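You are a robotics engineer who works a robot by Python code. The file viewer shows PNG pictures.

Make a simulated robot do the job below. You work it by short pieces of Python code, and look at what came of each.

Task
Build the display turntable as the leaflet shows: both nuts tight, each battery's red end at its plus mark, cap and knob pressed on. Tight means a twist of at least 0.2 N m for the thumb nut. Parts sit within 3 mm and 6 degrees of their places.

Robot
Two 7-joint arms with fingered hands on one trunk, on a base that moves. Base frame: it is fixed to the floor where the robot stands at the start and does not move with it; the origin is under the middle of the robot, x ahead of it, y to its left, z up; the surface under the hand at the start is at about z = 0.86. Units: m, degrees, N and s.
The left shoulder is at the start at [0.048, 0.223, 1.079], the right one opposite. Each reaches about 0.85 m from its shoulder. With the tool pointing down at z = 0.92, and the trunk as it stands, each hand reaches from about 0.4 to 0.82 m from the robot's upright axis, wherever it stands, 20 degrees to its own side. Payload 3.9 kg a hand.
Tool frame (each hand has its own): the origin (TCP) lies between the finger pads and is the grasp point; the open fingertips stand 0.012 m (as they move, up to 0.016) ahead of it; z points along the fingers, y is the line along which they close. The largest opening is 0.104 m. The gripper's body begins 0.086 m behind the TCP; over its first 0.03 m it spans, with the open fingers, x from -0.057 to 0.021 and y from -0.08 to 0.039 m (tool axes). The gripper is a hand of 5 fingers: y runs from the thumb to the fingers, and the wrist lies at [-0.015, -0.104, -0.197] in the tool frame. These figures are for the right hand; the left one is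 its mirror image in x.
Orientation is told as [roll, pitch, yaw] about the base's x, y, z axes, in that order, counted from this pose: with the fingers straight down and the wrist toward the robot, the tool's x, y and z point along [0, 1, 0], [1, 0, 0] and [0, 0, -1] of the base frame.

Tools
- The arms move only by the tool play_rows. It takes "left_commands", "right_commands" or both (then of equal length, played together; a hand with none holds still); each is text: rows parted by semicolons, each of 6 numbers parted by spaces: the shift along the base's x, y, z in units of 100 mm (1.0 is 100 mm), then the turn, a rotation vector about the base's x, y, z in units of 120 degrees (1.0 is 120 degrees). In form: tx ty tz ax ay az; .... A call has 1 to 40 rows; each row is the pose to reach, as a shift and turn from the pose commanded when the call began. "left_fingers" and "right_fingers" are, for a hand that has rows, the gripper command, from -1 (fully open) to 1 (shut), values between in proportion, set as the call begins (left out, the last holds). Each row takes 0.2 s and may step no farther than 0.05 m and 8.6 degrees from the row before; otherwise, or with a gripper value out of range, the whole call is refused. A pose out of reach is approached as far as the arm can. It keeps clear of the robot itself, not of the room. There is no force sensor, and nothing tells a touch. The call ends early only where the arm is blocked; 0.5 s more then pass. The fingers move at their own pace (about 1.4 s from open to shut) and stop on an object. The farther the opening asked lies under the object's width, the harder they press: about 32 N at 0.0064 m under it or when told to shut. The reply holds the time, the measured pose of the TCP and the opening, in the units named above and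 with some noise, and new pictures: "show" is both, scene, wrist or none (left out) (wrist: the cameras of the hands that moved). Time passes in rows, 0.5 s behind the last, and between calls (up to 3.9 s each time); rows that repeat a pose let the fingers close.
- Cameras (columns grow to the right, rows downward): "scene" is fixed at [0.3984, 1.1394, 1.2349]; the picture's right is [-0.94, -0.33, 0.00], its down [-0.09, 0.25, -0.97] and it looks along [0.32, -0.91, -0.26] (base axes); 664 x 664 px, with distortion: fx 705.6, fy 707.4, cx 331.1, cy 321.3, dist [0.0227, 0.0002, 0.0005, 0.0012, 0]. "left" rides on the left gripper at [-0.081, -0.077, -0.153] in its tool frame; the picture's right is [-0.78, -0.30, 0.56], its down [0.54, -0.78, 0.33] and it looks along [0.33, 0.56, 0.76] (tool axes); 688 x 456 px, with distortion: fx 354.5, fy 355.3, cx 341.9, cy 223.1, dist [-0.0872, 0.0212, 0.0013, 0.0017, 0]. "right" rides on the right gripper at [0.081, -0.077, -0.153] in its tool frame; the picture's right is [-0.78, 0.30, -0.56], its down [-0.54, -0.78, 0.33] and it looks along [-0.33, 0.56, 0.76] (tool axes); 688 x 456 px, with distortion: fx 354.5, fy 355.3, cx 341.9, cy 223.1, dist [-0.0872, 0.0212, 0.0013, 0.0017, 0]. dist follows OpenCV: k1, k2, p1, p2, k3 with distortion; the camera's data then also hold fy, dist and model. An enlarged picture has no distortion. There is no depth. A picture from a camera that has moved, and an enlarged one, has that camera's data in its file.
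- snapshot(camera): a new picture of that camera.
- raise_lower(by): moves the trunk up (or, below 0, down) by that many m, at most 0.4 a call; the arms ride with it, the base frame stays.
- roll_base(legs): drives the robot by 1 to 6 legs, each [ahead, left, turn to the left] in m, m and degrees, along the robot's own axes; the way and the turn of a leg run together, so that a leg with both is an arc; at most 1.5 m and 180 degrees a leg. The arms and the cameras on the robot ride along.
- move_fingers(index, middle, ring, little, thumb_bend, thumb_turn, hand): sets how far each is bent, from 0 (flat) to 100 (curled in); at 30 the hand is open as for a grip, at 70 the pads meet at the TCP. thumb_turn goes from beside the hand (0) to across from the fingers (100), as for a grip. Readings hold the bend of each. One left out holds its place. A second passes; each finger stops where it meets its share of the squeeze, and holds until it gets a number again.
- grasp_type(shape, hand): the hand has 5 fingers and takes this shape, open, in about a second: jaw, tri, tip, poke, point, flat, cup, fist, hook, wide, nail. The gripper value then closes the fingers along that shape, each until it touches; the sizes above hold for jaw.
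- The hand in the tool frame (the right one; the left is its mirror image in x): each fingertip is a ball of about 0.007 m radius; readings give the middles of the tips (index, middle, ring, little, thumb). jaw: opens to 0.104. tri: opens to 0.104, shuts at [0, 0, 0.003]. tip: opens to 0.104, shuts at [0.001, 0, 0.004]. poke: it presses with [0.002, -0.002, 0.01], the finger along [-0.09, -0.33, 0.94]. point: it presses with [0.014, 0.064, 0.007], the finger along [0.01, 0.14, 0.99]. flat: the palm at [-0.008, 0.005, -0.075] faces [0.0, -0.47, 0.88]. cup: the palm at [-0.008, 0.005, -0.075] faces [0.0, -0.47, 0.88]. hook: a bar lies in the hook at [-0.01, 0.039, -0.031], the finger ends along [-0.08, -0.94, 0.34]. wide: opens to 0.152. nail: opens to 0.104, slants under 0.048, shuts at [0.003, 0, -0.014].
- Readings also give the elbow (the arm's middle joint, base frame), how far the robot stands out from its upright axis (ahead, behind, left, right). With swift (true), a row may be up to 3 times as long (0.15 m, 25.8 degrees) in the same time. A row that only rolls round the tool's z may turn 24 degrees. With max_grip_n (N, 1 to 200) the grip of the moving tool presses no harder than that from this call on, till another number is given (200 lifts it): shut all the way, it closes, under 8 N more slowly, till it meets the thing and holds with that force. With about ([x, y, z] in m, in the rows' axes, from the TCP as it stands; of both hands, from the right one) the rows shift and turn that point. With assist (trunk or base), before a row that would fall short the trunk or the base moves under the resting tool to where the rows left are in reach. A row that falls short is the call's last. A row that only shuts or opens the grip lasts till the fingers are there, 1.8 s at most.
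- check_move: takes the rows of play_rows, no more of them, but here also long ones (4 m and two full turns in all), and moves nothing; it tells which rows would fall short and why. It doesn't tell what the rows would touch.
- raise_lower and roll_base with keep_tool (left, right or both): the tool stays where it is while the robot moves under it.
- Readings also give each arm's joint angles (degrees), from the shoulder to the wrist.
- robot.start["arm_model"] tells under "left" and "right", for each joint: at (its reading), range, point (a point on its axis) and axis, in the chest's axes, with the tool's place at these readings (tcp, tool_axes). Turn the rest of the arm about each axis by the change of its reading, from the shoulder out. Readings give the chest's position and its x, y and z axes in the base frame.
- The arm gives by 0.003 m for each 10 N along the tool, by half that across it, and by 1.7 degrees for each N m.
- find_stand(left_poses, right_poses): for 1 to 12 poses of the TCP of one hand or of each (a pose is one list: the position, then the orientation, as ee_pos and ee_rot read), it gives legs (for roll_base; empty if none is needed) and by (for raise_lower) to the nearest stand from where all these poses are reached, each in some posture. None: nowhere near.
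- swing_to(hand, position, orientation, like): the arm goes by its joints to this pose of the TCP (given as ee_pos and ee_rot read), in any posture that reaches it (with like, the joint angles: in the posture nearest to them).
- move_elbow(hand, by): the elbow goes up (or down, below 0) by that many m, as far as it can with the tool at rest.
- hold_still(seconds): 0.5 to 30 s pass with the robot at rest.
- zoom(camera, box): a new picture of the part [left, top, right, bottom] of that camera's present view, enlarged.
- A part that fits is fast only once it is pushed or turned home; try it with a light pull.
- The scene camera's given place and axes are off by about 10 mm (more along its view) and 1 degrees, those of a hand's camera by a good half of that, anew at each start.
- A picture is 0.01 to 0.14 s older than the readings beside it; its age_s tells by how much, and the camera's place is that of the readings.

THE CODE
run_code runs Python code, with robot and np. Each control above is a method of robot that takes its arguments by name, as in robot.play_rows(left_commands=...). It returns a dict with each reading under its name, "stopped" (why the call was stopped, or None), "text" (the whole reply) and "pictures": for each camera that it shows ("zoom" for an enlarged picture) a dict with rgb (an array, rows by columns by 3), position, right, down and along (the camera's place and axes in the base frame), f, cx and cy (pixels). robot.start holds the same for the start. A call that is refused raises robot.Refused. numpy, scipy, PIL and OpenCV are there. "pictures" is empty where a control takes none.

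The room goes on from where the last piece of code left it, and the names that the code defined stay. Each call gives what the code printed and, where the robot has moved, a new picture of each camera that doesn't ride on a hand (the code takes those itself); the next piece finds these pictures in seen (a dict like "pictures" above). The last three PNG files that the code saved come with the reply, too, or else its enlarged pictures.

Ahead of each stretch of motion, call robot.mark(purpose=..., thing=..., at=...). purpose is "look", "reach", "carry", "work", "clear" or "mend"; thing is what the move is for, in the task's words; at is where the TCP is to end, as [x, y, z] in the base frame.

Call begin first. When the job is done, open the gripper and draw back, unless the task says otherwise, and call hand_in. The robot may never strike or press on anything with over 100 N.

Request:
begin()

```text
The code runs in /workdir/runs/start0.
time_s: 0.0
left_ee_pos: [0.4814, 0.3247, 1.0982]
left_ee_rot: [0.0, 0.2, 0.0]
left_gripper_width: 0.1037
left_shape: jaw
left_bend: [30.0, 30.0, 30.0, 30.0, 30.0, 97.0]
left_fingertips: [[-0.0058, 0.0578, 0.0024], [0.0111, 0.059, 0.004], [0.0279, 0.0604, -0.0001], [0.0426, 0.0571, -0.0189], [0.0001, -0.0594, 0.0024]]
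left_joint angles: [85.8, 52.3, -27.7, 106.8, 67.1, -115.3, 33.6]
left_elbow: [0.2533, 0.4768, 1.0559]
right_ee_pos: [0.5495, -0.1103, 1.1386]
right_ee_rot: [0.1, 0.1, 0.0]
right_gripper_width: 0.1036
right_shape: jaw
right_bend: [30.0, 30.0, 30.0, 30.0, 30.0, 97.0]
right_fingertips: [[0.0066, 0.0577, 0.0025], [-0.0106, 0.0591, 0.0031], [-0.0284, 0.0593, 0.0005], [-0.0431, 0.057, -0.0192], [0.0007, -0.0596, 0.0016]]
right_joint angles: [112.0, 25.8, -61.8, 87.7, -111.8, 106.0, -126.2]
right_elbow: [0.3404, -0.3478, 1.1632]
trunk travel left (down, up): [-0.2, 0.191]
robot x, y, heading: [0.0036, -0.0022, 0.1]
stands out: [0.625, 0.414, 0.558, 0.427]
chest position: [0.01, 0.0019, 1.0836]
chest axes: [[0.9911, -0.0001, -0.1333], [0.0, 1.0, -0.001], [0.1333, 0.001, 0.9911]]
at 0 s; pictures: scene
```

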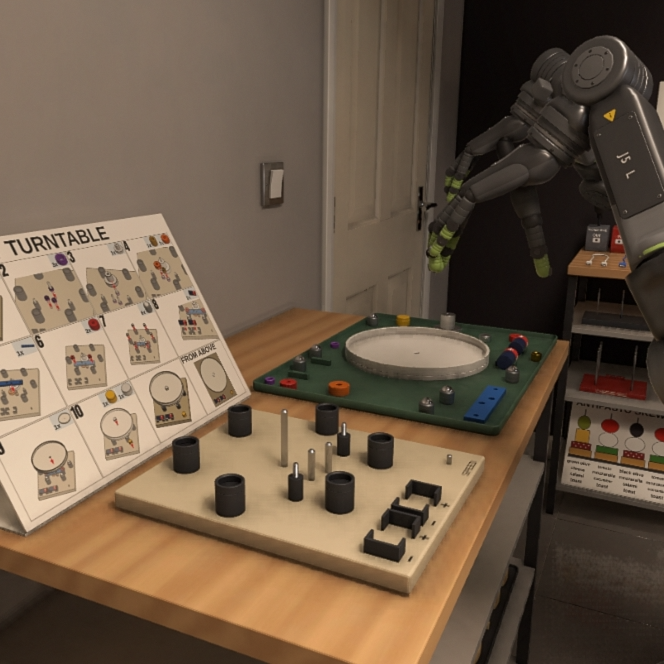

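```python
from PIL import Image
import json
print(robot.start.keys())
print(robot.start['text'])
print(json.dumps(robot.start['arm_model'], default=str))
def save(p, name):
    Image.fromarray(np.asarray(p['rgb']).astype(np.uint8)).save(name)
rl=robot.snapshot(camera='left'); rr=robot.snapshot(camera='right')
print(rl['text'])
print({k:(v if k!='rgb' else v.shape) for k,v in rl['pictures']['left'].items()})
print({k:(v if k!='rgb' else v.shape) for k,v in rr['pictures']['right'].items()})
save(rl['pictures']['left'],'l0.png'); save(rr['pictures']['right'],'r0.png')
z=robot.zoom(camera='scene', box=[0,200,270,540]); save(z['pictures']['zoom'],'z0.png')
print({k:(v if k!='rgb' else v.shape) for k,v in z['pictures']['zoom'].items()})
```

```text
dict_keys(['stopped', 'text', 'time_s', 'left_ee_pos', 'left_ee_rot', 'left_gripper_width', 'left_shape', 'left_bend', 'left_fingertips', 'left_joint angles', 'left_elbow', 'right_ee_pos', 'right_ee_rot', 'right_gripper_width', 'right_shape', 'right_bend', 'right_fingertips', 'right_joint angles', 'right_elbow', 'trunk travel left (down, up)', 'robot x, y, heading', 'stands out', 'chest position', 'chest axes', 'pictures', 'arm_model'])
time_s: 0.0
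left_ee_pos: [0.4814, 0.3247, 1.0982]
left_ee_rot: [0.0, 0.2, 0.0]
left_gripper_width: 0.1037
left_shape: jaw
left_bend: [30.0, 30.0, 30.0, 30.0, 30.0, 97.0]
left_fingertips: [[-0.0058, 0.0578, 0.0024], [0.0111, 0.059, 0.004], [0.0279, 0.0604, -0.0001], [0.0426, 0.0571, -0.0189], [0.0001, -0.0594, 0.0024]]
left_joint angles: [85.8, 52.3, -27.7, 106.8, 67.1, -115.3, 33.6]
left_elbow: [0.2533, 0.4768, 1.0559]
right_ee_pos: [0.5495, -0.1103, 1.1386]
right_ee_rot: [0.1, 0.1, 0.0]
right_gripper_width: 0.1036
right_shape: jaw
right_bend: [30.0, 30.0, 30.0, 30.0, 30.0, 97.0]
right_fingertips: [[0.0066, 0.0577, 0.0025], [-0.0106, 0.0591, 0.0031], [-0.0284, 0.0593, 0.0005], [-0.0431, 0.057, -0.0192], [0.0007, -0.0596, 0.0016]]
right_joint angles: [112.0, 25.8, -61.8, 87.7, -111.8, 106.0, -126.2]
right_elbow: [0.3404, -0.3478, 1.1632]
trunk travel left (down, up): [-0.2, 0.191]
robot x, y, heading: [0.0036, -0.0022, 0.1]
stands out: [0.625, 0.414, 0.558, 0.427]
chest position: [0.01, 0.0019, 1.0836]
chest axes: [[0.9911, -0.0001, -0.1333], [0.0, 1.0, -0.001], [0.1333, 0.001, 0.9911]]
{"left": {"at": [85.83, 52.31, -27.69, 106.77, 67.12, -115.26, 33.59], "range": [[-66.0, 170.0], [-23.0, 147.0], [-147.0, 147.0], [2.0, 144.0], [-164.0, 164.0], [-115.0, 115.0], [-172.0, 172.0]], "point": [[0.0377, 0.1525, 0.0006], [0.0377, 0.222, 0.0006], [0.0977, 0.2998, -0.0035], [0.2461, 0.4756, 0.0039], [0.283, 0.4406, 0.0886], [0.3314, 0.3375, 0.2598], [0.3701, 0.3376, 0.2207]], "axis": [[0.0001, -1.0, -0.001], [0.0707, -0.001, 0.9975], [-0.6098, -0.7914, 0.0424], [0.6661, -0.5408, -0.5136], [-0.2352, 0.5012, -0.8328], [-0.3931, -0.8327, -0.3901], [-0.7036, -0.0008, 0.7106]], "slides": [false, false, false, false, false, false, false], "tcp": [0.4613, 0.3227, 0.0784], "tool_axes": [[-0.0002, 1.0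, 0.001], [0.991, 0.0, 0.1342], [0.1342, 0.001, -0.991]]}, "right": {"at": [112.0, 25.78, -61.76, 87.72, -111.77, 106.01, -126.24], "range": [[-66.0, 170.0], [-23.0, 147.0], [-147.0, 147.0], [2.0, 144.0], [-164.0, 164.0], [-115.0, 115.0], [-172.0, 172.0]], "point": [[0.0378, -0.1546, 0.0003], [0.0378, -0.2241, 0.0002], [0.1198, -0.2669, 0.0335], [0.3146, -0.3508, 0.1228], [0.3515, -0.2852, 0.1868], [0.3946, -0.1259, 0.3095], [0.4333, -0.1258, 0.2704]], "axis": [[0.0001, -1.0, -0.001], [0.3765, 0.0009, -0.9264], [0.8342, -0.4352, 0.3386], [-0.5223, -0.4269, 0.7382], [0.2098, 0.7747, 0.5965], [-0.5739, 0.5915, -0.5664], [0.7031, 0.0011, -0.7111]], "slides": [false, false, false, false, false, false, false], "tcp": [0.5244, -0.1106, 0.128], "tool_axes": [[-0.0005, 1.0, 0.001], [0.991, 0.0004, 0.1335], [0.1335, 0.0011, -0.991]]}}
taken
{'position': array([0.4036, 0.2442, 1.2492]), 'right': array([-0.2978, -0.7759, -0.556 ]), 'down': array([-0.7767,  0.5356, -0.3314]), 'along': array([ 0.555 ,  0.3331, -0.7622]), 'f': 354.5, 'cx': 341.9, 'cy': 223.1, 'fy': 355.3, 'dist': array([-0.0872,  0.0212,  0.0013,  0.0017,  0.    ]), 'model': 'radial', 'age_s': 0.122, 'rgb': (456, 688, 3)}
{'position': array([ 0.4728, -0.027 ,  1.2922]), 'right': array([ 0.2967, -0.7753,  0.5575]), 'down': array([-0.7782, -0.5347, -0.3294]), 'along': array([ 0.5535, -0.3361, -0.762 ]), 'f': 354.5, 'cx': 341.9, 'cy': 223.1, 'fy': 355.3, 'dist': array([-0.0872,  0.0212,  0.0013,  0.0017,  0.    ]), 'model': 'radial', 'age_s': 0.135, 'rgb': (456, 688, 3)}
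{'position': array([0.3984, 1.1394, 1.2349]), 'right': array([-0.9444, -0.3289,  0.    ]), 'down': array([-0.0855,  0.2455, -0.9656]), 'along': array([ 0.3176, -0.9119, -0.2599]), 'f': 1383.9, 'cx': 671.8, 'cy': 237.2, 'age_s': 0.128, 'rgb': (664, 664, 3)}
at 0 s; pictures: l0.png, r0.png, z0.png
```

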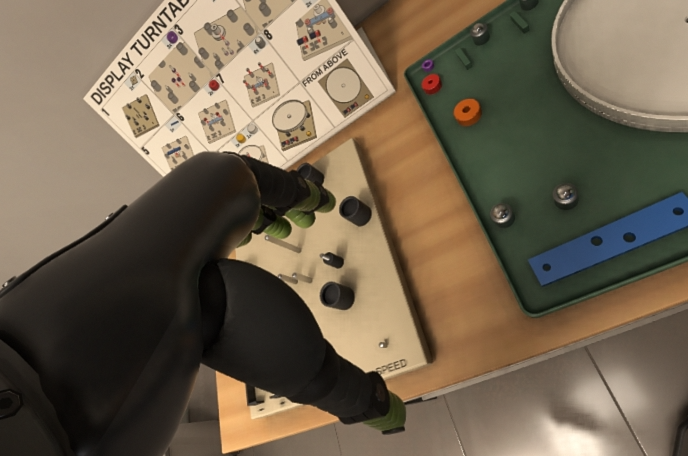

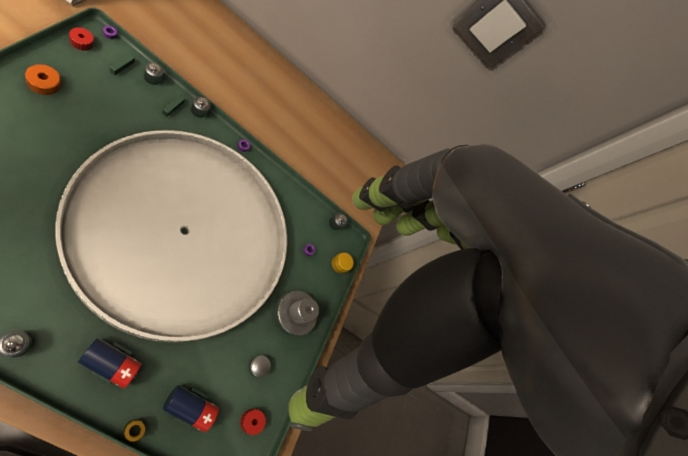

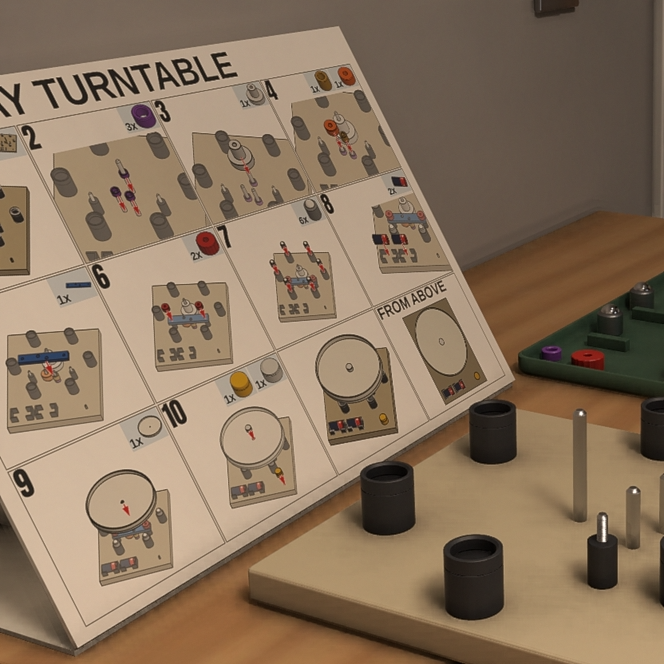

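```python
def zoom(cam, box, name):
    z=robot.zoom(camera=cam, box=box); p=z['pictures']['zoom']; save(p,name); return p
zoom('scene',[0,235,111,346],'a.png')
zoom('scene',[85,215,196,326],'b.png')
zoom('scene',[0,300,111,411],'c.png')
```

```text
at 0 s; pictures: a.png, b.png, c.png
```

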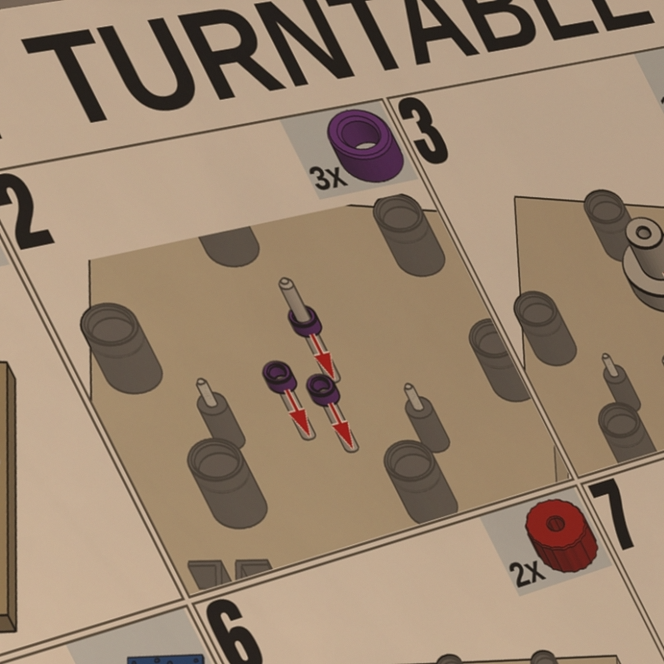

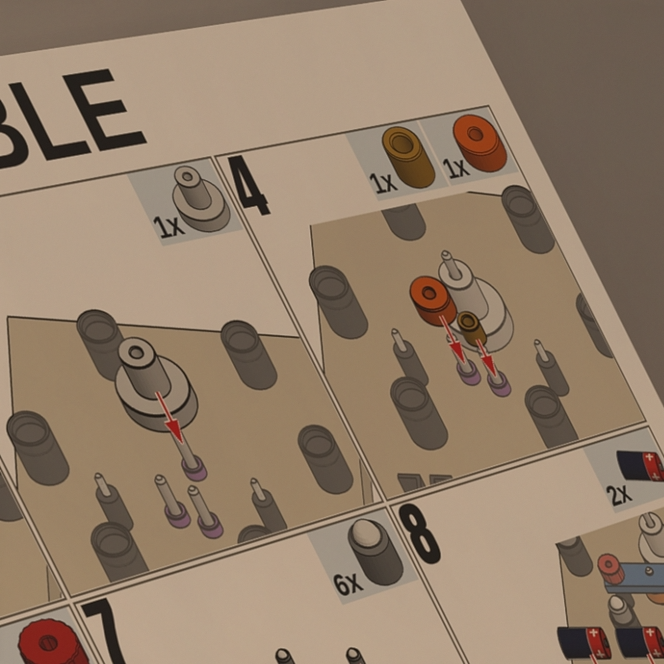

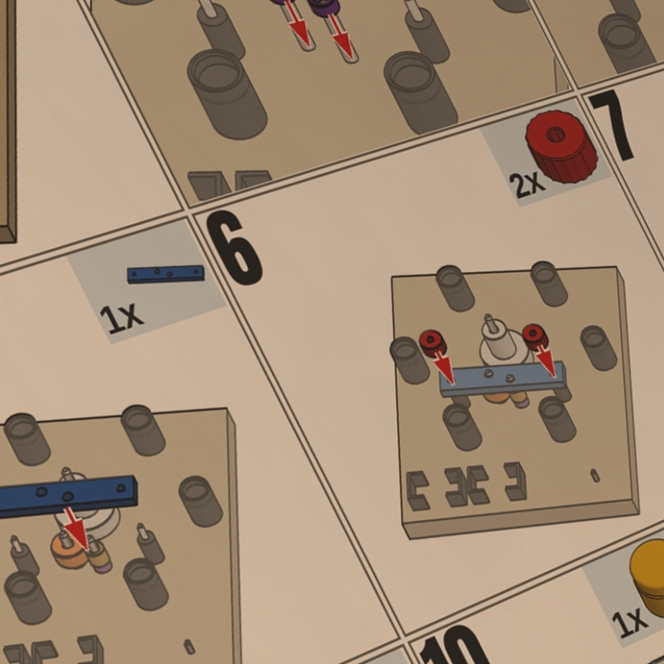

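```python
zoom('scene',[105,275,216,386],'a.png')
zoom('scene',[20,375,150,505],'b.png')
zoom('scene',[130,335,250,455],'c.png')
```

```text
at 0 s; pictures: a.png, b.png, c.png
```

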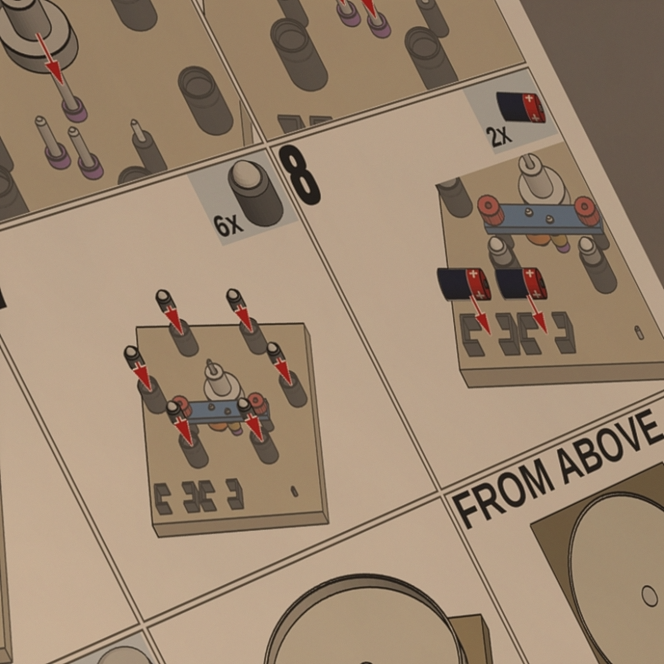

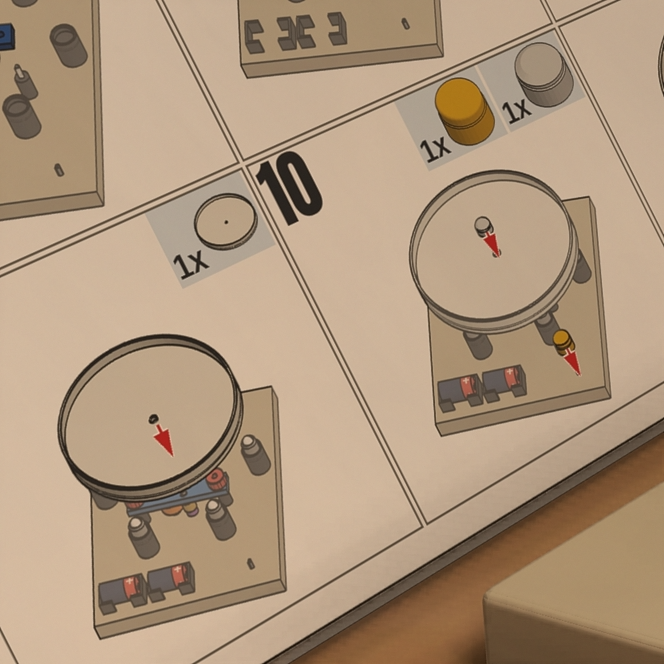

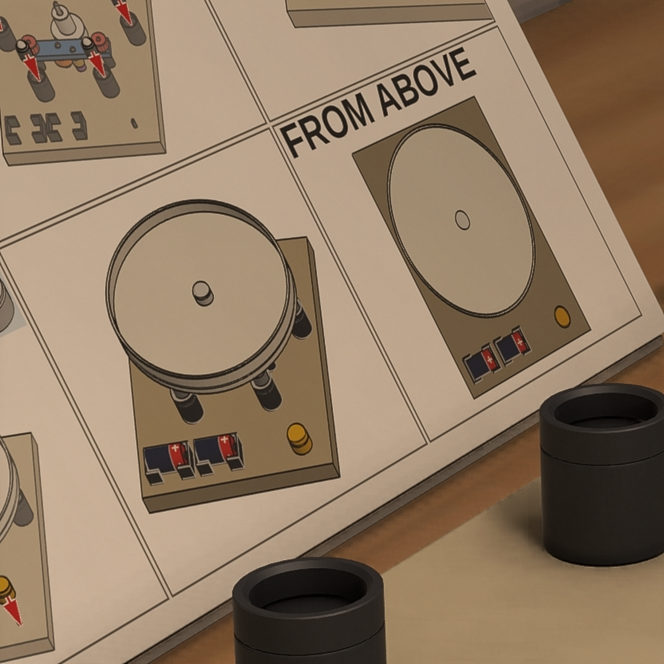

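```python
zoom('left',[100,20,260,126],'a.png')
zoom('left',[180,0,340,106],'b.png')
zoom('left',[180,50,380,182],'c.png')
```

```text
at 0 s; pictures: a.png, b.png, c.png
```

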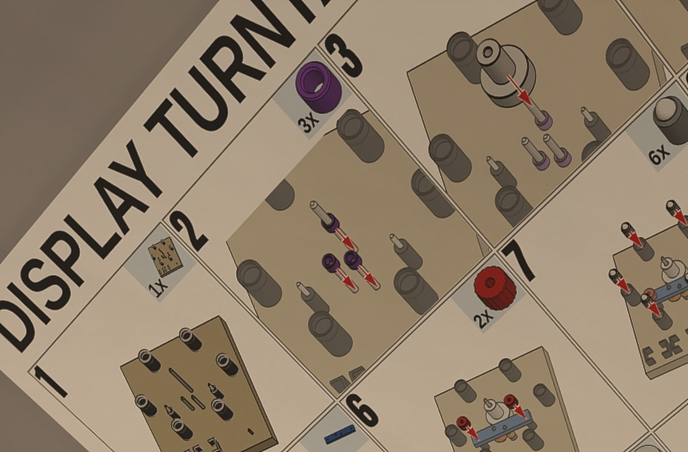

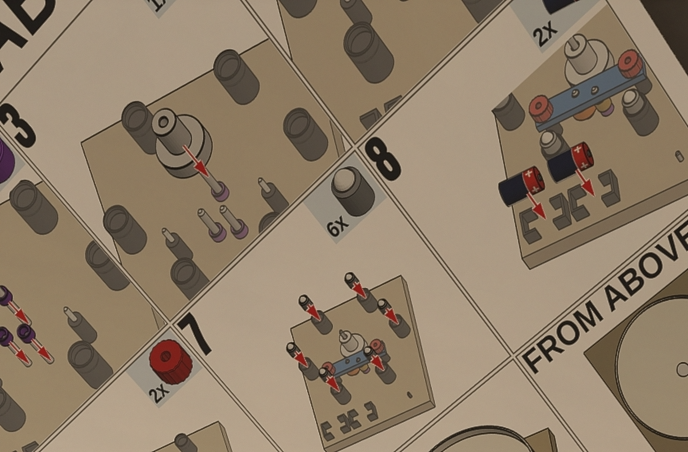

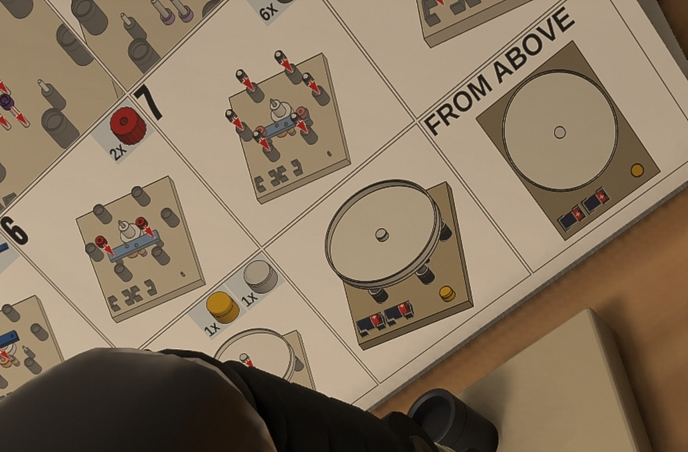

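```python
zoom('scene',[150,385,330,565],'a.png')
zoom('scene',[320,420,500,600],'b.png')
zoom('scene',[255,395,366,506],'c.png')
```

```text
at 0 s; pictures: a.png, b.png, c.png
```

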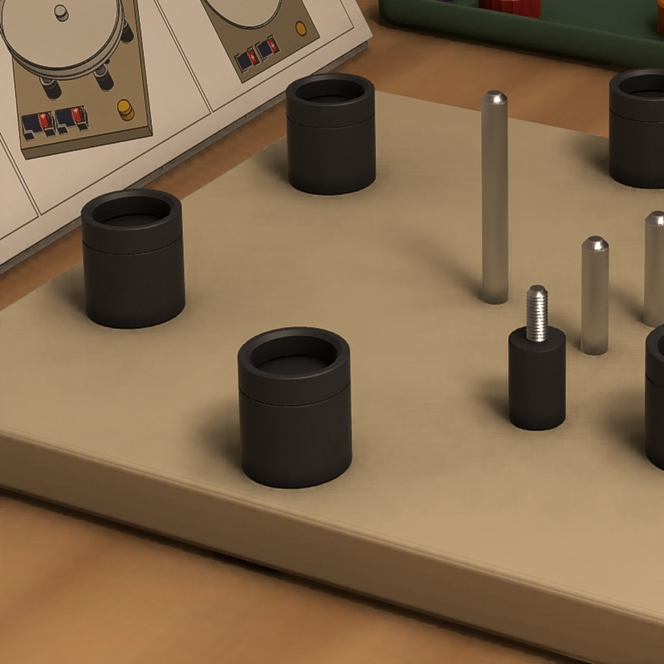

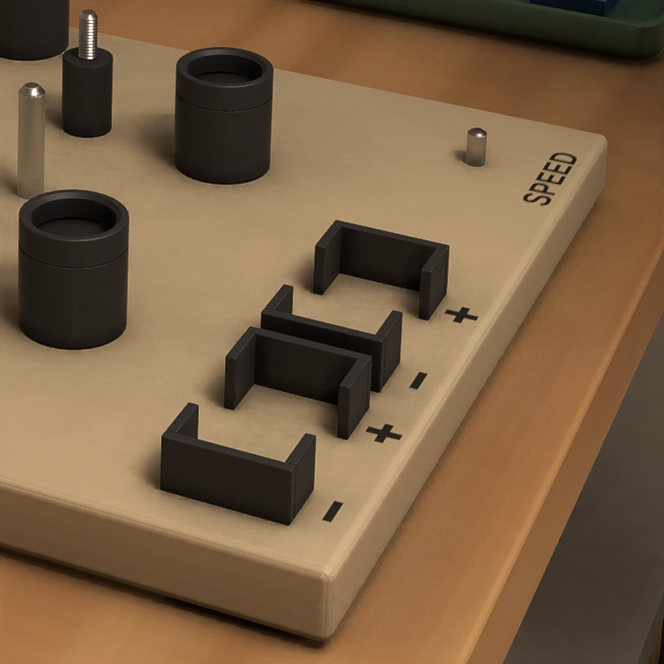

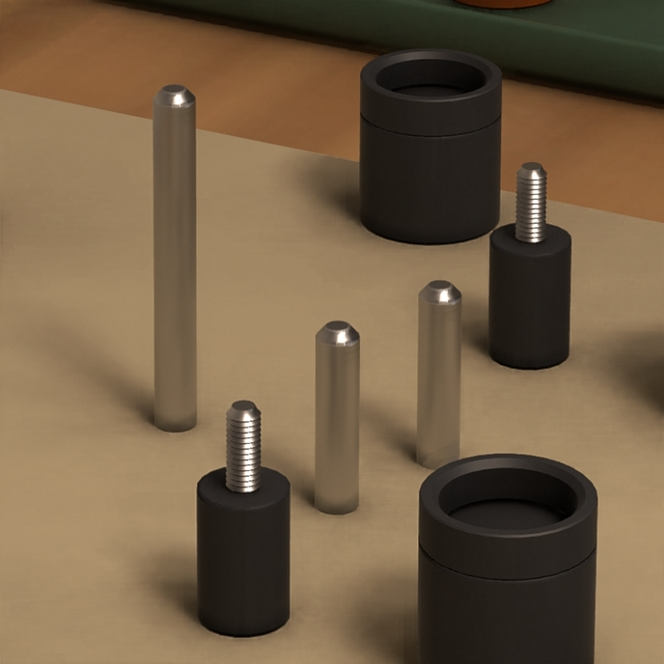

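```python
zoom('scene',[250,300,370,420],'a.png')
zoom('scene',[350,280,470,400],'b.png')
zoom('scene',[410,300,560,450],'c.png')
```

```text
at 0 s; pictures: a.png, b.png, c.png
```

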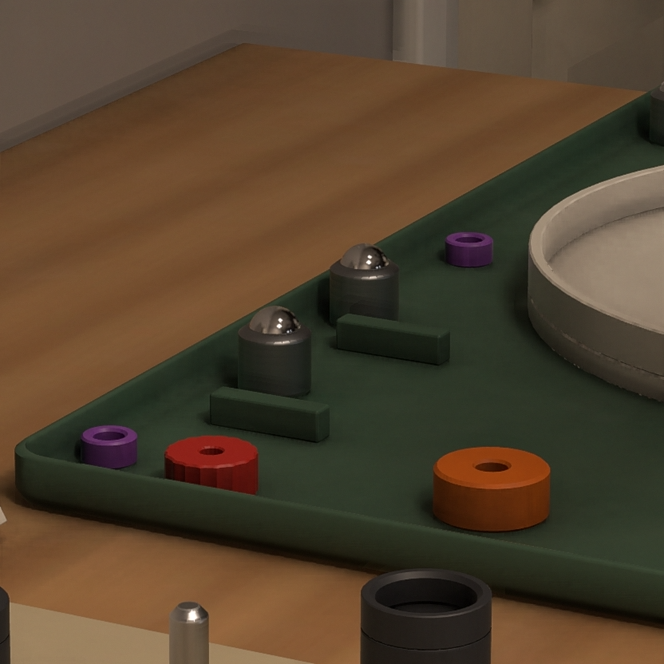

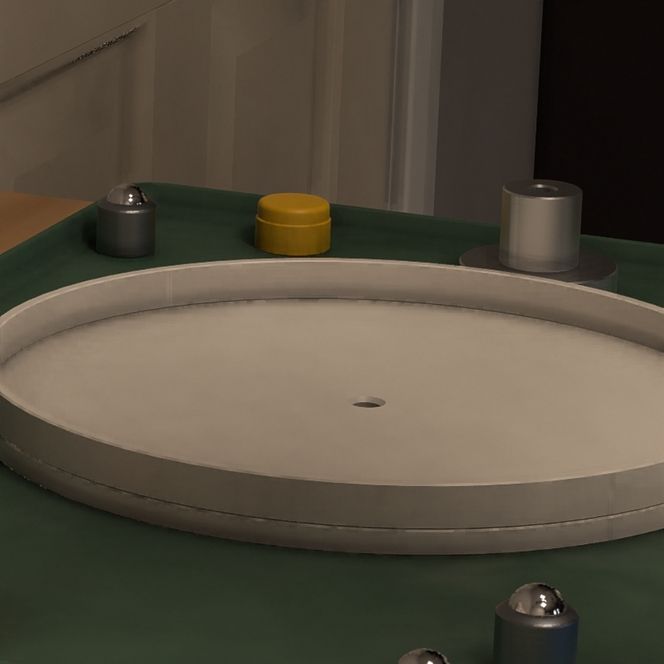

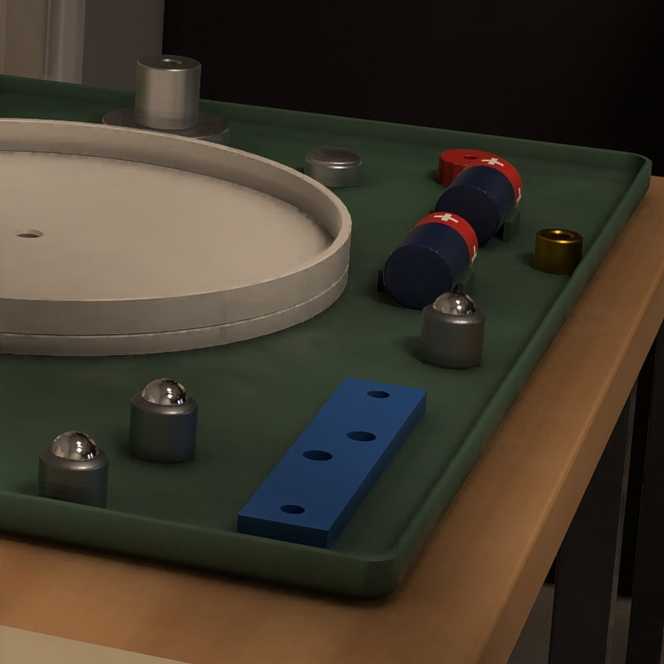

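```python
zoom('right',[10,0,270,172],'a.png')
zoom('right',[200,190,400,350],'b.png')
zoom('right',[70,310,290,456],'c.png')
```

```text
at 0 s; pictures: a.png, b.png, c.png
```

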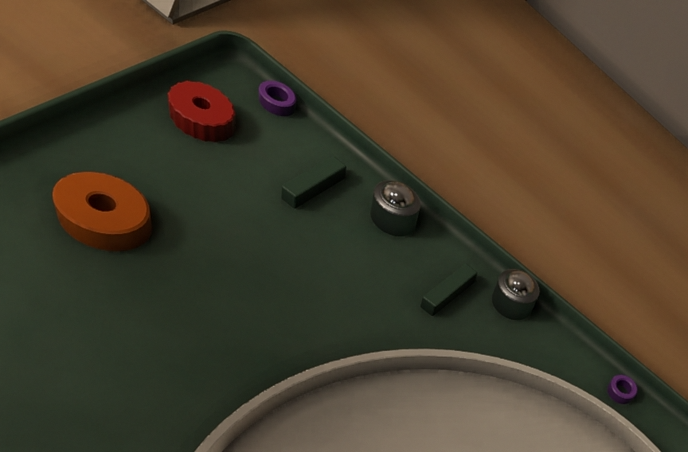

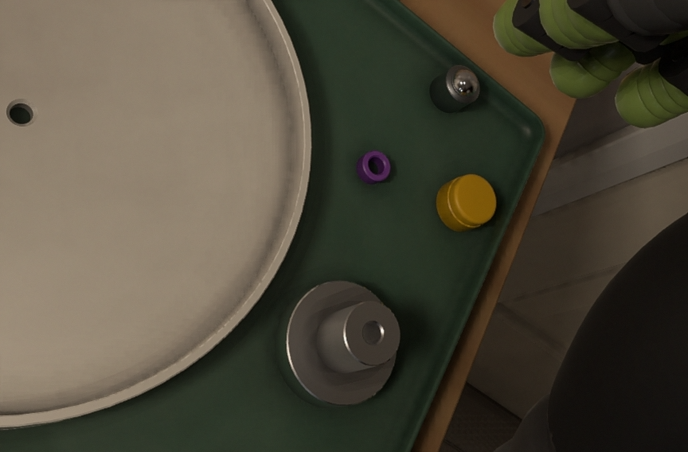

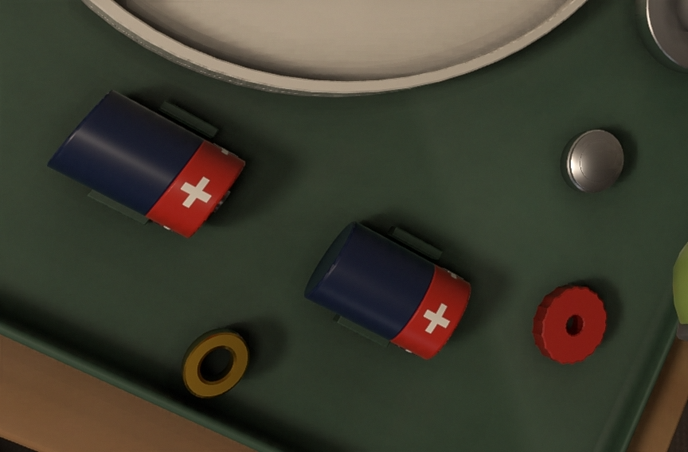

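```python
import time, os
print(os.getcwd(), os.listdir('.'))
t=time.time()
for i in range(4):
    r=robot.snapshot(camera='left'); p=r['pictures']['left']
    print(p['position'],p['right'],p['along'], list(r.keys()))
print(time.time()-t)
t=time.time()
z=robot.zoom(camera='left', box=[300,200,414,276]); print({k:(v if k!='rgb' else v.shape) for k,v in z['pictures']['zoom'].items()}, z['text'])
print(time.time()-t)
print([m for m in dir(robot) if not m.startswith('_')])
import scipy, cv2; print(scipy.__version__, cv2.__version__, os.cpu_count())
zoom('left',[250,170,450,400],'a.png')
zoom('left',[400,10,600,143],'b.png')
zoom('left',[470,170,688,320],'c.png')
```

```text
/workdir/runs/start0 ['now.json', '.link', '.new', 'a.png', '.mark', 'c.png', 'z0.png', '.shown', 'l0.png', 'printed.txt', 'pics', 'r0.png', 'b.png']
[0.4036 0.2442 1.2492] [-0.2978 -0.7759 -0.556 ] [ 0.555   0.3331 -0.7622] ['stopped', 'text', 'taken', 'pictures']
[0.4036 0.2442 1.2492] [-0.2978 -0.7759 -0.556 ] [ 0.555   0.3331 -0.7622] ['stopped', 'text', 'taken', 'pictures']
[0.4036 0.2442 1.2492] [-0.2978 -0.7759 -0.556 ] [ 0.555   0.3331 -0.7622] ['stopped', 'text', 'taken', 'pictures']
[0.4036 0.2442 1.2492] [-0.2978 -0.7759 -0.556 ] [ 0.555   0.3331 -0.7622] ['stopped', 'text', 'taken', 'pictures']
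2.150749683380127
{'position': array([0.4036, 0.2442, 1.2492]), 'right': array([-0.2978, -0.7759, -0.556 ]), 'down': array([-0.7767,  0.5356, -0.3314]), 'along': array([ 0.555 ,  0.3331, -0.7622]), 'f': 2104.0, 'cx': 254.0, 'cy': 137.5, 'age_s': 0.122, 'rgb': (452, 688, 3)} 5.94 times; it has an f, cx and cy of its own
0.5005600452423096
['Refused', 'start']
1.16.1 4.12.0 2
at 0 s; pictures: a.png, b.png, c.png
```

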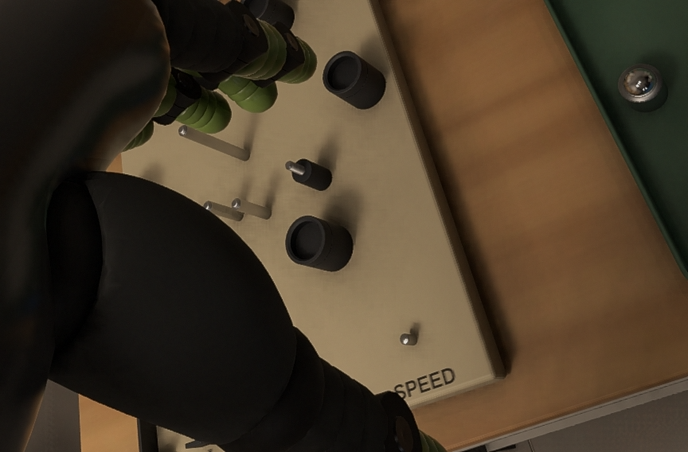

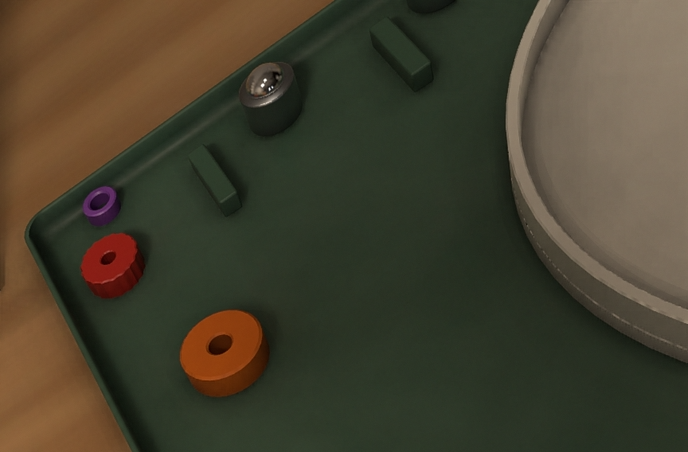

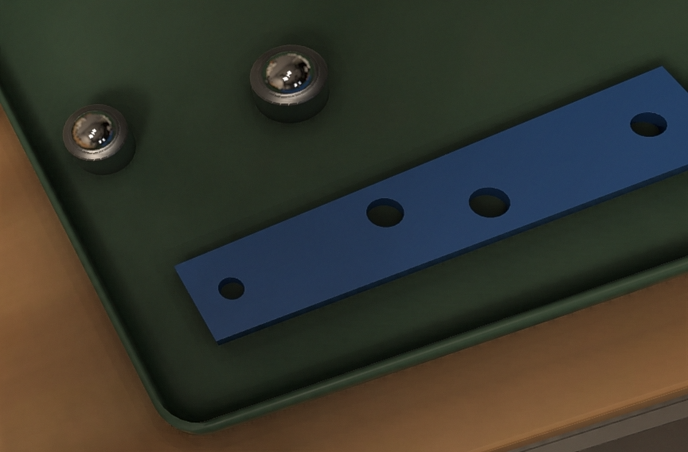

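```python
np.set_printoptions(precision=4, suppress=True, linewidth=200)
for i in range(5):
    r=robot.hold_still(seconds=0.5)
    pl=robot.snapshot(camera='left')['pictures']['left']; pr=robot.snapshot(camera='right')['pictures']['right']
    print(r['time_s'], r['left_ee_pos'], r['left_ee_rot'], r['right_ee_pos'], r['right_ee_rot'], r['robot x, y, heading'], r['chest position'])
    print('   ',pl['position'],pl['along'],pl['right'],pr['position'],pr['along'], r['left_joint angles'], r['left_gripper_width'], r['left_fingertips'][0])
```

```text
0.5 [0.4819, 0.3246, 1.0978] [0.0, 0.3, 0.0] [0.5492, -0.1107, 1.1386] [0.0, 0.1, 0.0] [0.0036, -0.0022, 0.1] [0.0101, 0.0018, 1.0836]
    [0.4047 0.2431 1.2495] [ 0.5531  0.3327 -0.7638] [-0.2985 -0.7767 -0.5546] [ 0.4725 -0.0273  1.2921] [ 0.553  -0.3368 -0.7621] [85.8, 52.2, -27.7, 106.7, 67.1, -115.3, 33.6] 0.1037 [-0.0058, 0.0578, 0.0024]
1.0 [0.4814, 0.3242, 1.0984] [0.0, 0.2, 0.0] [0.5492, -0.1108, 1.1386] [0.0, 0.1, 0.0] [0.0036, -0.0022, 0.1] [0.01, 0.0019, 1.0836]
    [0.4034 0.2433 1.2501] [ 0.5551  0.3306 -0.7632] [-0.2986 -0.7772 -0.5539] [ 0.4726 -0.0274  1.2922] [ 0.5528 -0.3369 -0.7622] [85.9, 52.2, -27.7, 106.7, 67.1, -115.3, 33.6] 0.1037 [-0.0058, 0.0578, 0.0024]
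1.5 [0.4815, 0.3242, 1.0984] [0.0, 0.2, 0.0] [0.5495, -0.11, 1.1386] [0.0, 0.2, 0.0] [0.0036, -0.0022, 0.1] [0.01, 0.0019, 1.0836]
    [0.4034 0.2432 1.2501] [ 0.5551  0.3305 -0.7632] [-0.2986 -0.7772 -0.5539] [ 0.4729 -0.0266  1.2922] [ 0.5527 -0.337  -0.7622] [85.9, 52.2, -27.7, 106.7, 67.1, -115.3, 33.6] 0.1037 [-0.0058, 0.0578, 0.0024]
2.0 [0.4815, 0.3242, 1.0984] [0.0, 0.2, 0.0] [0.5494, -0.1099, 1.1387] [0.0, 0.1, 0.0] [0.0036, -0.0022, 0.1] [0.01, 0.0019, 1.0836]
    [0.4034 0.2433 1.2501] [ 0.5551  0.3306 -0.7632] [-0.2986 -0.7773 -0.5539] [ 0.4728 -0.0265  1.2922] [ 0.5528 -0.3369 -0.7622] [85.9, 52.2, -27.7, 106.7, 67.1, -115.3, 33.6] 0.1037 [-0.0058, 0.0578, 0.0024]
2.5 [0.4814, 0.3242, 1.0984] [0.0, 0.2, 0.0] [0.5494, -0.1099, 1.1386] [0.0, 0.2, 0.0] [0.0036, -0.0022, 0.1] [0.01, 0.0019, 1.0836]
    [0.4034 0.2433 1.2501] [ 0.555   0.3306 -0.7633] [-0.2986 -0.7773 -0.5539] [ 0.4728 -0.0265  1.2922] [ 0.5528 -0.3368 -0.7622] [85.9, 52.2, -27.7, 106.7, 67.1, -115.3, 33.6] 0.1037 [-0.0058, 0.0578, 0.0024]
at 3 s; pictures: scene
```

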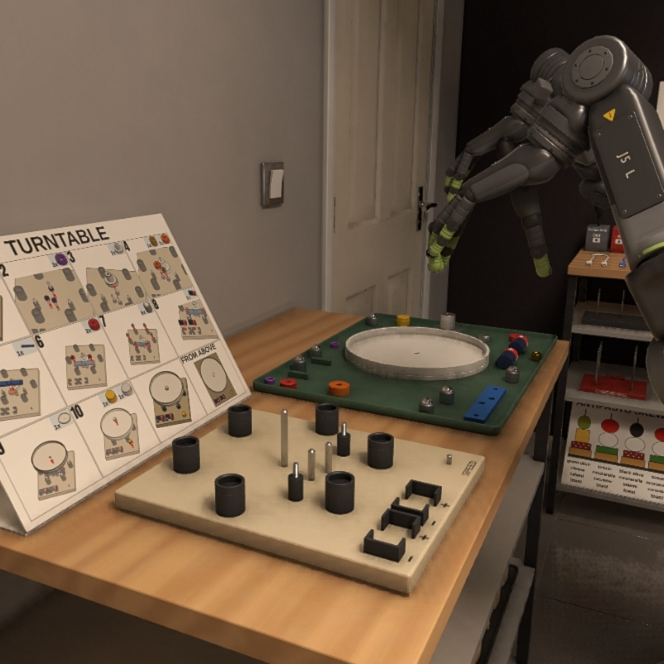

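```python
lib = r'''
import numpy as np, cv2, pickle
from PIL import Image, ImageDraw
from scipy.spatial.transform import Rotation as Rot
from scipy.optimize import least_squares
from scipy.ndimage import map_coordinates, gaussian_filter
A=np.array
SIZE={'scene':(664,664),'left':(688,456),'right':(688,456)}
CAL={c:np.zeros(6) for c in SIZE}   # mount corrections (camera frame): t, rotvec
STA={}                              # per-station corrections (world frame about the camera)
def mk(p,cam):
    R=np.stack([p['right'],p['down'],p['along']],1).astype(float)
    u,_,vt=np.linalg.svd(R); R=u@vt
    s=dict(cam=cam,rgb=np.asarray(p['rgb']).astype(np.uint8),f=float(p['f']),fy=float(p.get('fy',p['f'])),cx=float(p['cx']),cy=float(p['cy']),
           dist=A(p['dist'],float) if 'dist' in p else None,pos=A(p['position'],float),R=R)
    s['sta']=(cam,)+tuple(np.round(np.r_[p['position'],p['along'],p['right']],4))
    return s
def campose(s,cal=None,sta=None):
    c=(CAL if cal is None else cal)[s['cam']]
    P=s['pos']+s['R']@c[:3]; R=s['R']@Rot.from_rotvec(c[3:6]).as_matrix()
    d=(STA if sta is None else sta).get(s['sta'])
    if d is not None:
        P=P+d[:3]; R=Rot.from_rotvec(d[3:6]).as_matrix()@R
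    return P,R
def proj(s,X,pose=None):
    P,R=campose(s) if pose is None else pose
    Y=(A(X,float)-P)@R
    x=Y[...,0]/Y[...,2]; y=Y[...,1]/Y[...,2]
    if s['dist'] is not None:
        k1,k2,p1,p2,k3=s['dist']; r2=x*x+y*y; g=1+k1*r2+k2*r2**2+k3*r2**3
        x,y=x*g+2*p1*x*y+p2*(r2+2*x*x), y*g+p1*(r2+2*y*y)+2*p2*x*y
    return np.stack([s['f']*x+s['cx'],s['fy']*y+s['cy']],-1)
def ray(s,uv,pose=None):
    P,R=campose(s) if pose is None else pose
    x=(uv[0]-s['cx'])/s['f']; y=(uv[1]-s['cy'])/s['fy']
    if s['dist'] is not None:
        k1,k2,p1,p2,k3=s['dist']; x0,y0=x,y
        for i in range(30):
            r2=x*x+y*y; g=1+k1*r2+k2*r2**2+k3*r2**3
            x,y=(x0-2*p1*x*y-p2*(r2+2*x*x))/g,(y0-p1*(r2+2*y*y)-2*p2*x*y)/g
    d=R@A([x,y,1.]); return P,d/np.linalg.norm(d)
def atz(s,uv,z):
    P,d=ray(s,uv); return P+d*(z-P[2])/d[2]
def tri(obs):
    M=np.zeros((3,3)); b=np.zeros(3); rs=[ray(s,uv) for s,uv in obs]
    for P,d in rs:
        Q=np.eye(3)-np.outer(d,d); M+=Q; b+=Q@P
    X=np.linalg.solve(M,b)
    return X,A([np.linalg.norm(np.cross(X-P,d)) for P,d in rs])
def snap(cam):
    return mk(robot.snapshot(camera=cam)['pictures'][cam],cam)
def zbox(cam,box):
    return mk(robot.zoom(camera=cam,box=[int(round(b)) for b in box])['pictures']['zoom'],cam)
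def zat(full,X,k=6):
    cam=full['cam']; W,H=SIZE[cam]; u,v=proj(full,X) if len(X)==3 else X
    w=np.ceil(W/k); h=np.ceil(H/k)
    l=np.clip(np.round(u-w/2),0,W-w); t=np.clip(np.round(v-h/2),0,H-h)
    return zbox(cam,[l,t,l+w,t+h])
def gam(rgb,g=0.7):
    return (255*(rgb/255.)**g).astype(np.uint8)
def show(s,name,g=1.0):
    Image.fromarray(gam(s['rgb'] if isinstance(s,dict) else s,g)).save(name)
def sheet(ims,name,cols=2):
    ims=[i['rgb'] if isinstance(i,dict) else i for i in ims]
    h=max(i.shape[0] for i in ims); w=max(i.shape[1] for i in ims); rows=-(-len(ims)//cols)
    o=np.zeros((h*rows,w*cols,3),np.uint8)
    for k,i in enumerate(ims): o[(k//cols)*h:(k//cols)*h+i.shape[0],(k%cols)*w:(k%cols)*w+i.shape[1]]=i
    Image.fromarray(o).save(name)
'''
open('lib1.py','w').write(lib); exec(lib)
S0=snap('scene'); L0=snap('left'); R0=snap('right')
pts={
 'sp1':[(S0,(269.8,379)),(L0,(428,63)),(R0,(110,31))],
 'nut1':[(S0,(288,381.5)),(L0,(431,81)),(R0,(81,36))],
 'orange':[(S0,(339,384.3)),(L0,(466,109)),(R0,(42,76))],
 'platter':[(S0,(416.6,352.6)),(R0,(184,230))],
 'sp2':[(S0,(334.8,343.2)),(R0,(244,145))],
 'hub':[(S0,(448,314)),(R0,(307,309))],
 'knob':[(S0,(403,316.5)),(R0,(345,262))],
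 'cap':[(S0,(485,335)),(R0,(261,365))],
 'brass':[(S0,(536.3,353)),(R0,(134,430))],
 'nut2':[(S0,(516.5,335.5)),(R0,(254,422))],
 'pin0':[(S0,(284.1,409.9)),(L0,(267,238))],
 'pinB':[(S0,(328.6,442.6)),(L0,(295,275))],
 'pinA':[(S0,(311.5,449.5)),(L0,(280,277))],
 'studR':[(S0,(343.9,422.7)),(L0,(322,256))],
 'kpin':[(S0,(449.3,455.5)),(L0,(381,344))],
 'bh0':[(S0,(476,415)),(L0,(547,267))],
}
for k,o in pts.items():
    X,e=tri(o); print(k,X,e*1000)
```

```text
sp1 [0.8262 0.1947 0.8683] [3.9164 7.8198 5.8899]
nut1 [0.7895 0.2076 0.8723] [3.7117 7.4059 6.1062]
orange [0.7113 0.1961 0.873 ] [3.9312 6.9737 6.1675]
platter [ 0.6441 -0.0244  0.8602] [1.0876 1.0876]
sp2 [ 0.7984 -0.027   0.8624] [1.0919 1.0919]
hub [ 0.623  -0.2018  0.8889] [0.0319 0.0319]
knob [ 0.7237 -0.2424  0.8659] [1.5348 1.5348]
cap [ 0.5457 -0.1849  0.8577] [2.0012 2.0012]
brass [ 0.442  -0.0864  0.8627] [5.5558 5.5558]
nut2 [ 0.4873 -0.2037  0.8574] [3.5975 3.5975]
pin0 [0.6784 0.4852 0.9436] [2.0898 2.0898]
pinB [0.6283 0.4802 0.9104] [3.0756 3.0756]
pinA [0.6387 0.5042 0.9113] [3.3257 3.3257]
studR [0.6272 0.4311 0.9138] [2.9189 2.9189]
kpin [0.5077 0.4111 0.8834] [4.4907 4.4907]
bh0 [0.504  0.2215 0.8583] [3.9036 3.9036]
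at 3 s; pictures: none, as the robot has not moved
```

```python
def ba_pts(pts, sig=1.0, verbose=True):
    names=list(pts); X0=A([tri(pts[k])[0] for k in names]); cams=list(SIZE)
    pri={'scene':[.006,.006,.012,.012,.012,.012],'left':[.003,.003,.006,.007,.007,.007],'right':[.003,.003,.006,.007,.007,.007]}
    def f(v):
        cal={c:v[6*i:6*i+6] for i,c in enumerate(cams)}; X=v[18:].reshape(-1,3); r=[]
        for k,x in zip(names,X):
            for s,uv in pts[k]: r+=list((proj(s,x,campose(s,cal,{}))-uv)/sig)
        for c in cams: r+=list(cal[c]/pri[c])
        return A(r)
    o=least_squares(f,np.r_[np.zeros(18),X0.ravel()],x_scale=0.001)
    for i,c in enumerate(cams): CAL[c]=o.x[6*i:6*i+6]; print(c,CAL[c][:3]*1000,np.degrees(CAL[c][3:]))
    X=dict(zip(names,o.x[18:].reshape(-1,3)))
    for k in names: print(k,X[k],[np.round(proj(s,X[k])-uv,1) for s,uv in pts[k]])
    return X
X=ba_pts(pts)
def tile(s,uv,n=220,g=0.75):
    h,w=s['rgb'].shape[:2]; l=int(np.clip(round(uv[0]-n/2),0,w-n)); t=int(np.clip(round(uv[1]-n/2),0,h-n))
    q=dict(s); q['rgb']=s['rgb'][t:t+n,l:l+n]; q['cx']=s['cx']-l; q['cy']=s['cy']-t; return q
ZS={k:zat(S0,X[k]) for k in X}
sheet([gam(tile(ZS[k],proj(ZS[k],X[k]))['rgb'],.75) for k in X],'a.png',4)
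```

```text
scene [ 8.5929  2.9806 -4.1463] [ 0.8379 -0.0383 -0.5747]
left [-1.2575 -0.9458  4.7186] [-0.047  -0.2298  0.4844]
right [ 0.8687 -0.1899  0.029 ] [-0.0916  0.1535  0.429 ]
sp1 [0.8197 0.1928 0.8777] [array([-0.2, -0.4]), array([0.1, 0.5]), array([ 0.1, -0. ])]
nut1 [0.7833 0.2056 0.8819] [array([ 0.1, -0.1]), array([-0. ,  0.3]), array([ 0.2, -0.1])]
orange [0.7059 0.1947 0.8833] [array([-0.1,  0. ]), array([0.4, 0.1]), array([-0. , -0.3])]
platter [ 0.6376 -0.0258  0.8783] [array([-0.2, -0.1]), array([-0.1,  0.1])]
sp2 [ 0.7899 -0.0292  0.8785] [array([-0.1, -0.1]), array([-0. ,  0.1])]
hub [ 0.6147 -0.1931  0.9119] [array([-0.2, -0.1]), array([-0.1,  0.1])]
knob [ 0.7126 -0.2333  0.8886] [array([0.1, 0. ]), array([ 0., -0.])]
cap [ 0.5401 -0.177   0.8813] [array([-0.4, -0.1]), array([-0.1,  0.2])]
brass [ 0.4394 -0.0837  0.8829] [array([ 0.4, -0. ]), array([ 0.1, -0.2])]
nut2 [ 0.4833 -0.1943  0.8815] [array([-0.1, -0. ]), array([-0. ,  0.1])]
pin0 [0.6722 0.4802 0.9518] [array([0.1, 0.1]), array([-0.2, -0.2])]
pinB [0.6225 0.4756 0.9197] [array([0.1, 0.1]), array([-0.1, -0.1])]
pinA [0.6331 0.4992 0.92  ] [array([0.2, 0.1]), array([-0.2, -0.2])]
studR [0.6209 0.4275 0.924 ] [array([0.3, 0.2]), array([-0.3, -0.3])]
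kpin [0.5033 0.4087 0.8954] [array([-0.2, -0.1]), array([0.1, 0.1])]
bh0 [0.4981 0.2272 0.8763] [array([0.2, 0.1]), array([-0.1, -0.1])]
at 3 s; pictures: a.png
```

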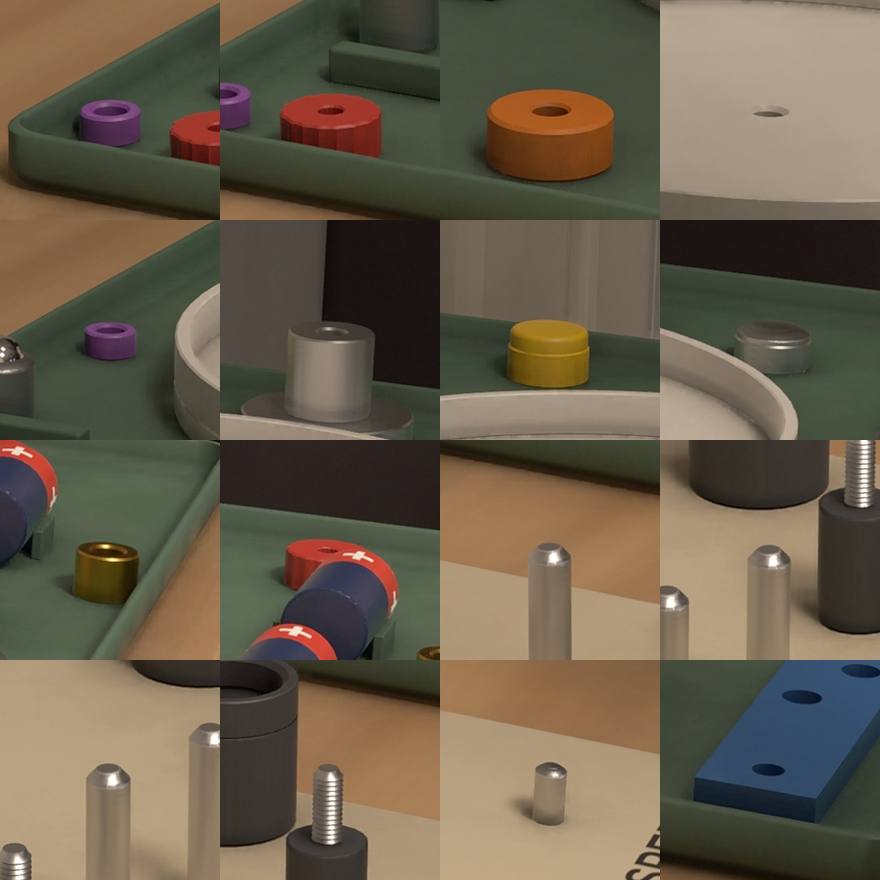

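```python
more={
 'sp3':[(S0,None),(R0,(310,249))],
 'ball1':[(S0,(299.8,358.5)),(L0,(477,33)),(R0,(155,68))],
 'ball2':[(S0,(316,346.5)),(R0,(202,103))],
 'ball3':[(S0,(373,316)),(R0,(342,219))],
 'ball4':[(S0,(426.7,400.7)),(L0,(503,212))],
 'ball5':[(S0,(447.3,388.6)),(L0,(565,193))],
 'ball6':[(S0,(513,369)),(R0,(13,343))],
 'bh1':[(S0,(481.8,403)),(L0,(597,241))],
 'bh2':[(S0,(491.5,398.6)),(L0,(629,237))],
 'bh3':[(S0,(495.5,389)),(L0,(678,211))],
 'so_r':[(S0,(327,407.3)),(L0,(349,205))],
 'so_rn':[(S0,(380.7,437.6)),(L0,(331,294))],
}
for k,o in more.items():
    o=[x for x in o if x[1] is not None]
    if len(o)>1: x,e=tri(o); print(k,x,e*1000)
    else: x=atz(o[0][0],o[0][1],0.878); print(k,x)
    X[k]=x
zs=X['so_r'][2]
for k,uv in {'so_fr':(239.7,409),'so_fl':(185.7,440.5),'so_l':(229.7,479.5),'so_ln':(340,476.5)}.items():
    X[k]=atz(S0,uv,zs); print(k,X[k])
X['studL']=atz(S0,(295.8,462.7),X['studR'][2]); print(X['studL'])
print('pin base',atz(S0,(284.2,465.7),0.885), proj(S0,[[*X['pin0'][:2],z] for z in (0.88,0.885,0.89)]))
for k,uv,z in [('plate near-left',(409,576),.885),('plate near-right',(485,457),.885),('plate far-left',(115,491),.885),('plate far-right',(247,408),.885),
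  ('table near-left',(425,664),.863),('table near-right',(569,342),.863),('table far-right',(294,308),.863),('table left',(0,547),.863),('table left2',(330,664),.863),
  ('tray nl',(498,428),.877),('tray fl',(254,381),.877),('tray fr',(376,314),.877),('tray nr',(556,335),.877),('leaf front r',(252,393),.865),('leaf front l',(28,535),.865)]:
    print(k,atz(S0,uv,z))
print('leaf top right',tri([(S0,(162,214)),(L0,(84,98))]))
print('bat1',atz(R0,(110,363),.885),'bat2',atz(R0,(191,408),.885))
```

```text
sp3 [ 0.7061 -0.18    0.878 ]
ball1 [0.7995 0.12   0.8895] [2.0725 4.4716 3.2938]
ball2 [0.798  0.0461 0.8917] [0.1306 0.1306]
ball3 [ 0.7689 -0.2035  0.8921] [1.1013 1.1013]
ball4 [0.5648 0.2314 0.8889] [0.9811 0.9811]
ball5 [0.5469 0.1755 0.8904] [0.5405 0.5405]
ball6 [0.4673 0.0428 0.8892] [0.4331 0.4331]
bh1 [0.4969 0.1787 0.8765] [0.2404 0.2404]
bh2 [0.4863 0.1564 0.8768] [0.0591 0.0591]
bh3 [0.4856 0.1142 0.8774] [0.0492 0.0492]
so_r [0.6624 0.372  0.918 ] [1.1809 1.1809]
so_rn [0.5751 0.4361 0.9166] [0.2987 0.2987]
so_fr [0.7583 0.4167 0.918 ]
so_fl [0.7711 0.521  0.918 ]
so_l [0.6843 0.5861 0.918 ]
so_ln [0.5868 0.543  0.918 ]
[0.6337 0.5418 0.924 ]
pin base [0.6739 0.4775 0.885 ] [[284.6721 471.1075]
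 [284.6429 466.9385]
 [284.6135 462.757 ]]
plate near-left [0.4966 0.6301 0.885 ]
plate near-right [0.4675 0.3757 0.885 ]
plate far-left [0.8134 0.5912 0.885 ]
plate far-right [0.7894 0.3342 0.885 ]
table near-left [0.4676 0.6992 0.863 ]
table near-right [ 0.3888 -0.2529  0.863 ]
table far-right [ 0.9905 -0.3227  0.863 ]
table left [0.8741 0.6844 0.863 ]
table left2 [0.533  0.7233 0.863 ]
tray nl [0.465 0.264 0.877]
tray fl [0.8384 0.2096 0.877 ]
tray fr [ 0.7831 -0.2801  0.877 ]
tray nr [ 0.4134 -0.2431  0.877 ]
leaf front r [0.8326 0.2292 0.865 ]
leaf front l [0.8621 0.6617 0.865 ]
leaf top right (array([0.7964, 0.5084, 1.1661]), array([0.0067, 0.0067]))
bat1 [ 0.4827 -0.0342  0.885 ] bat2 [ 0.4738 -0.1235  0.885 ]
at 3 s; pictures: none, as the robot has not moved
```

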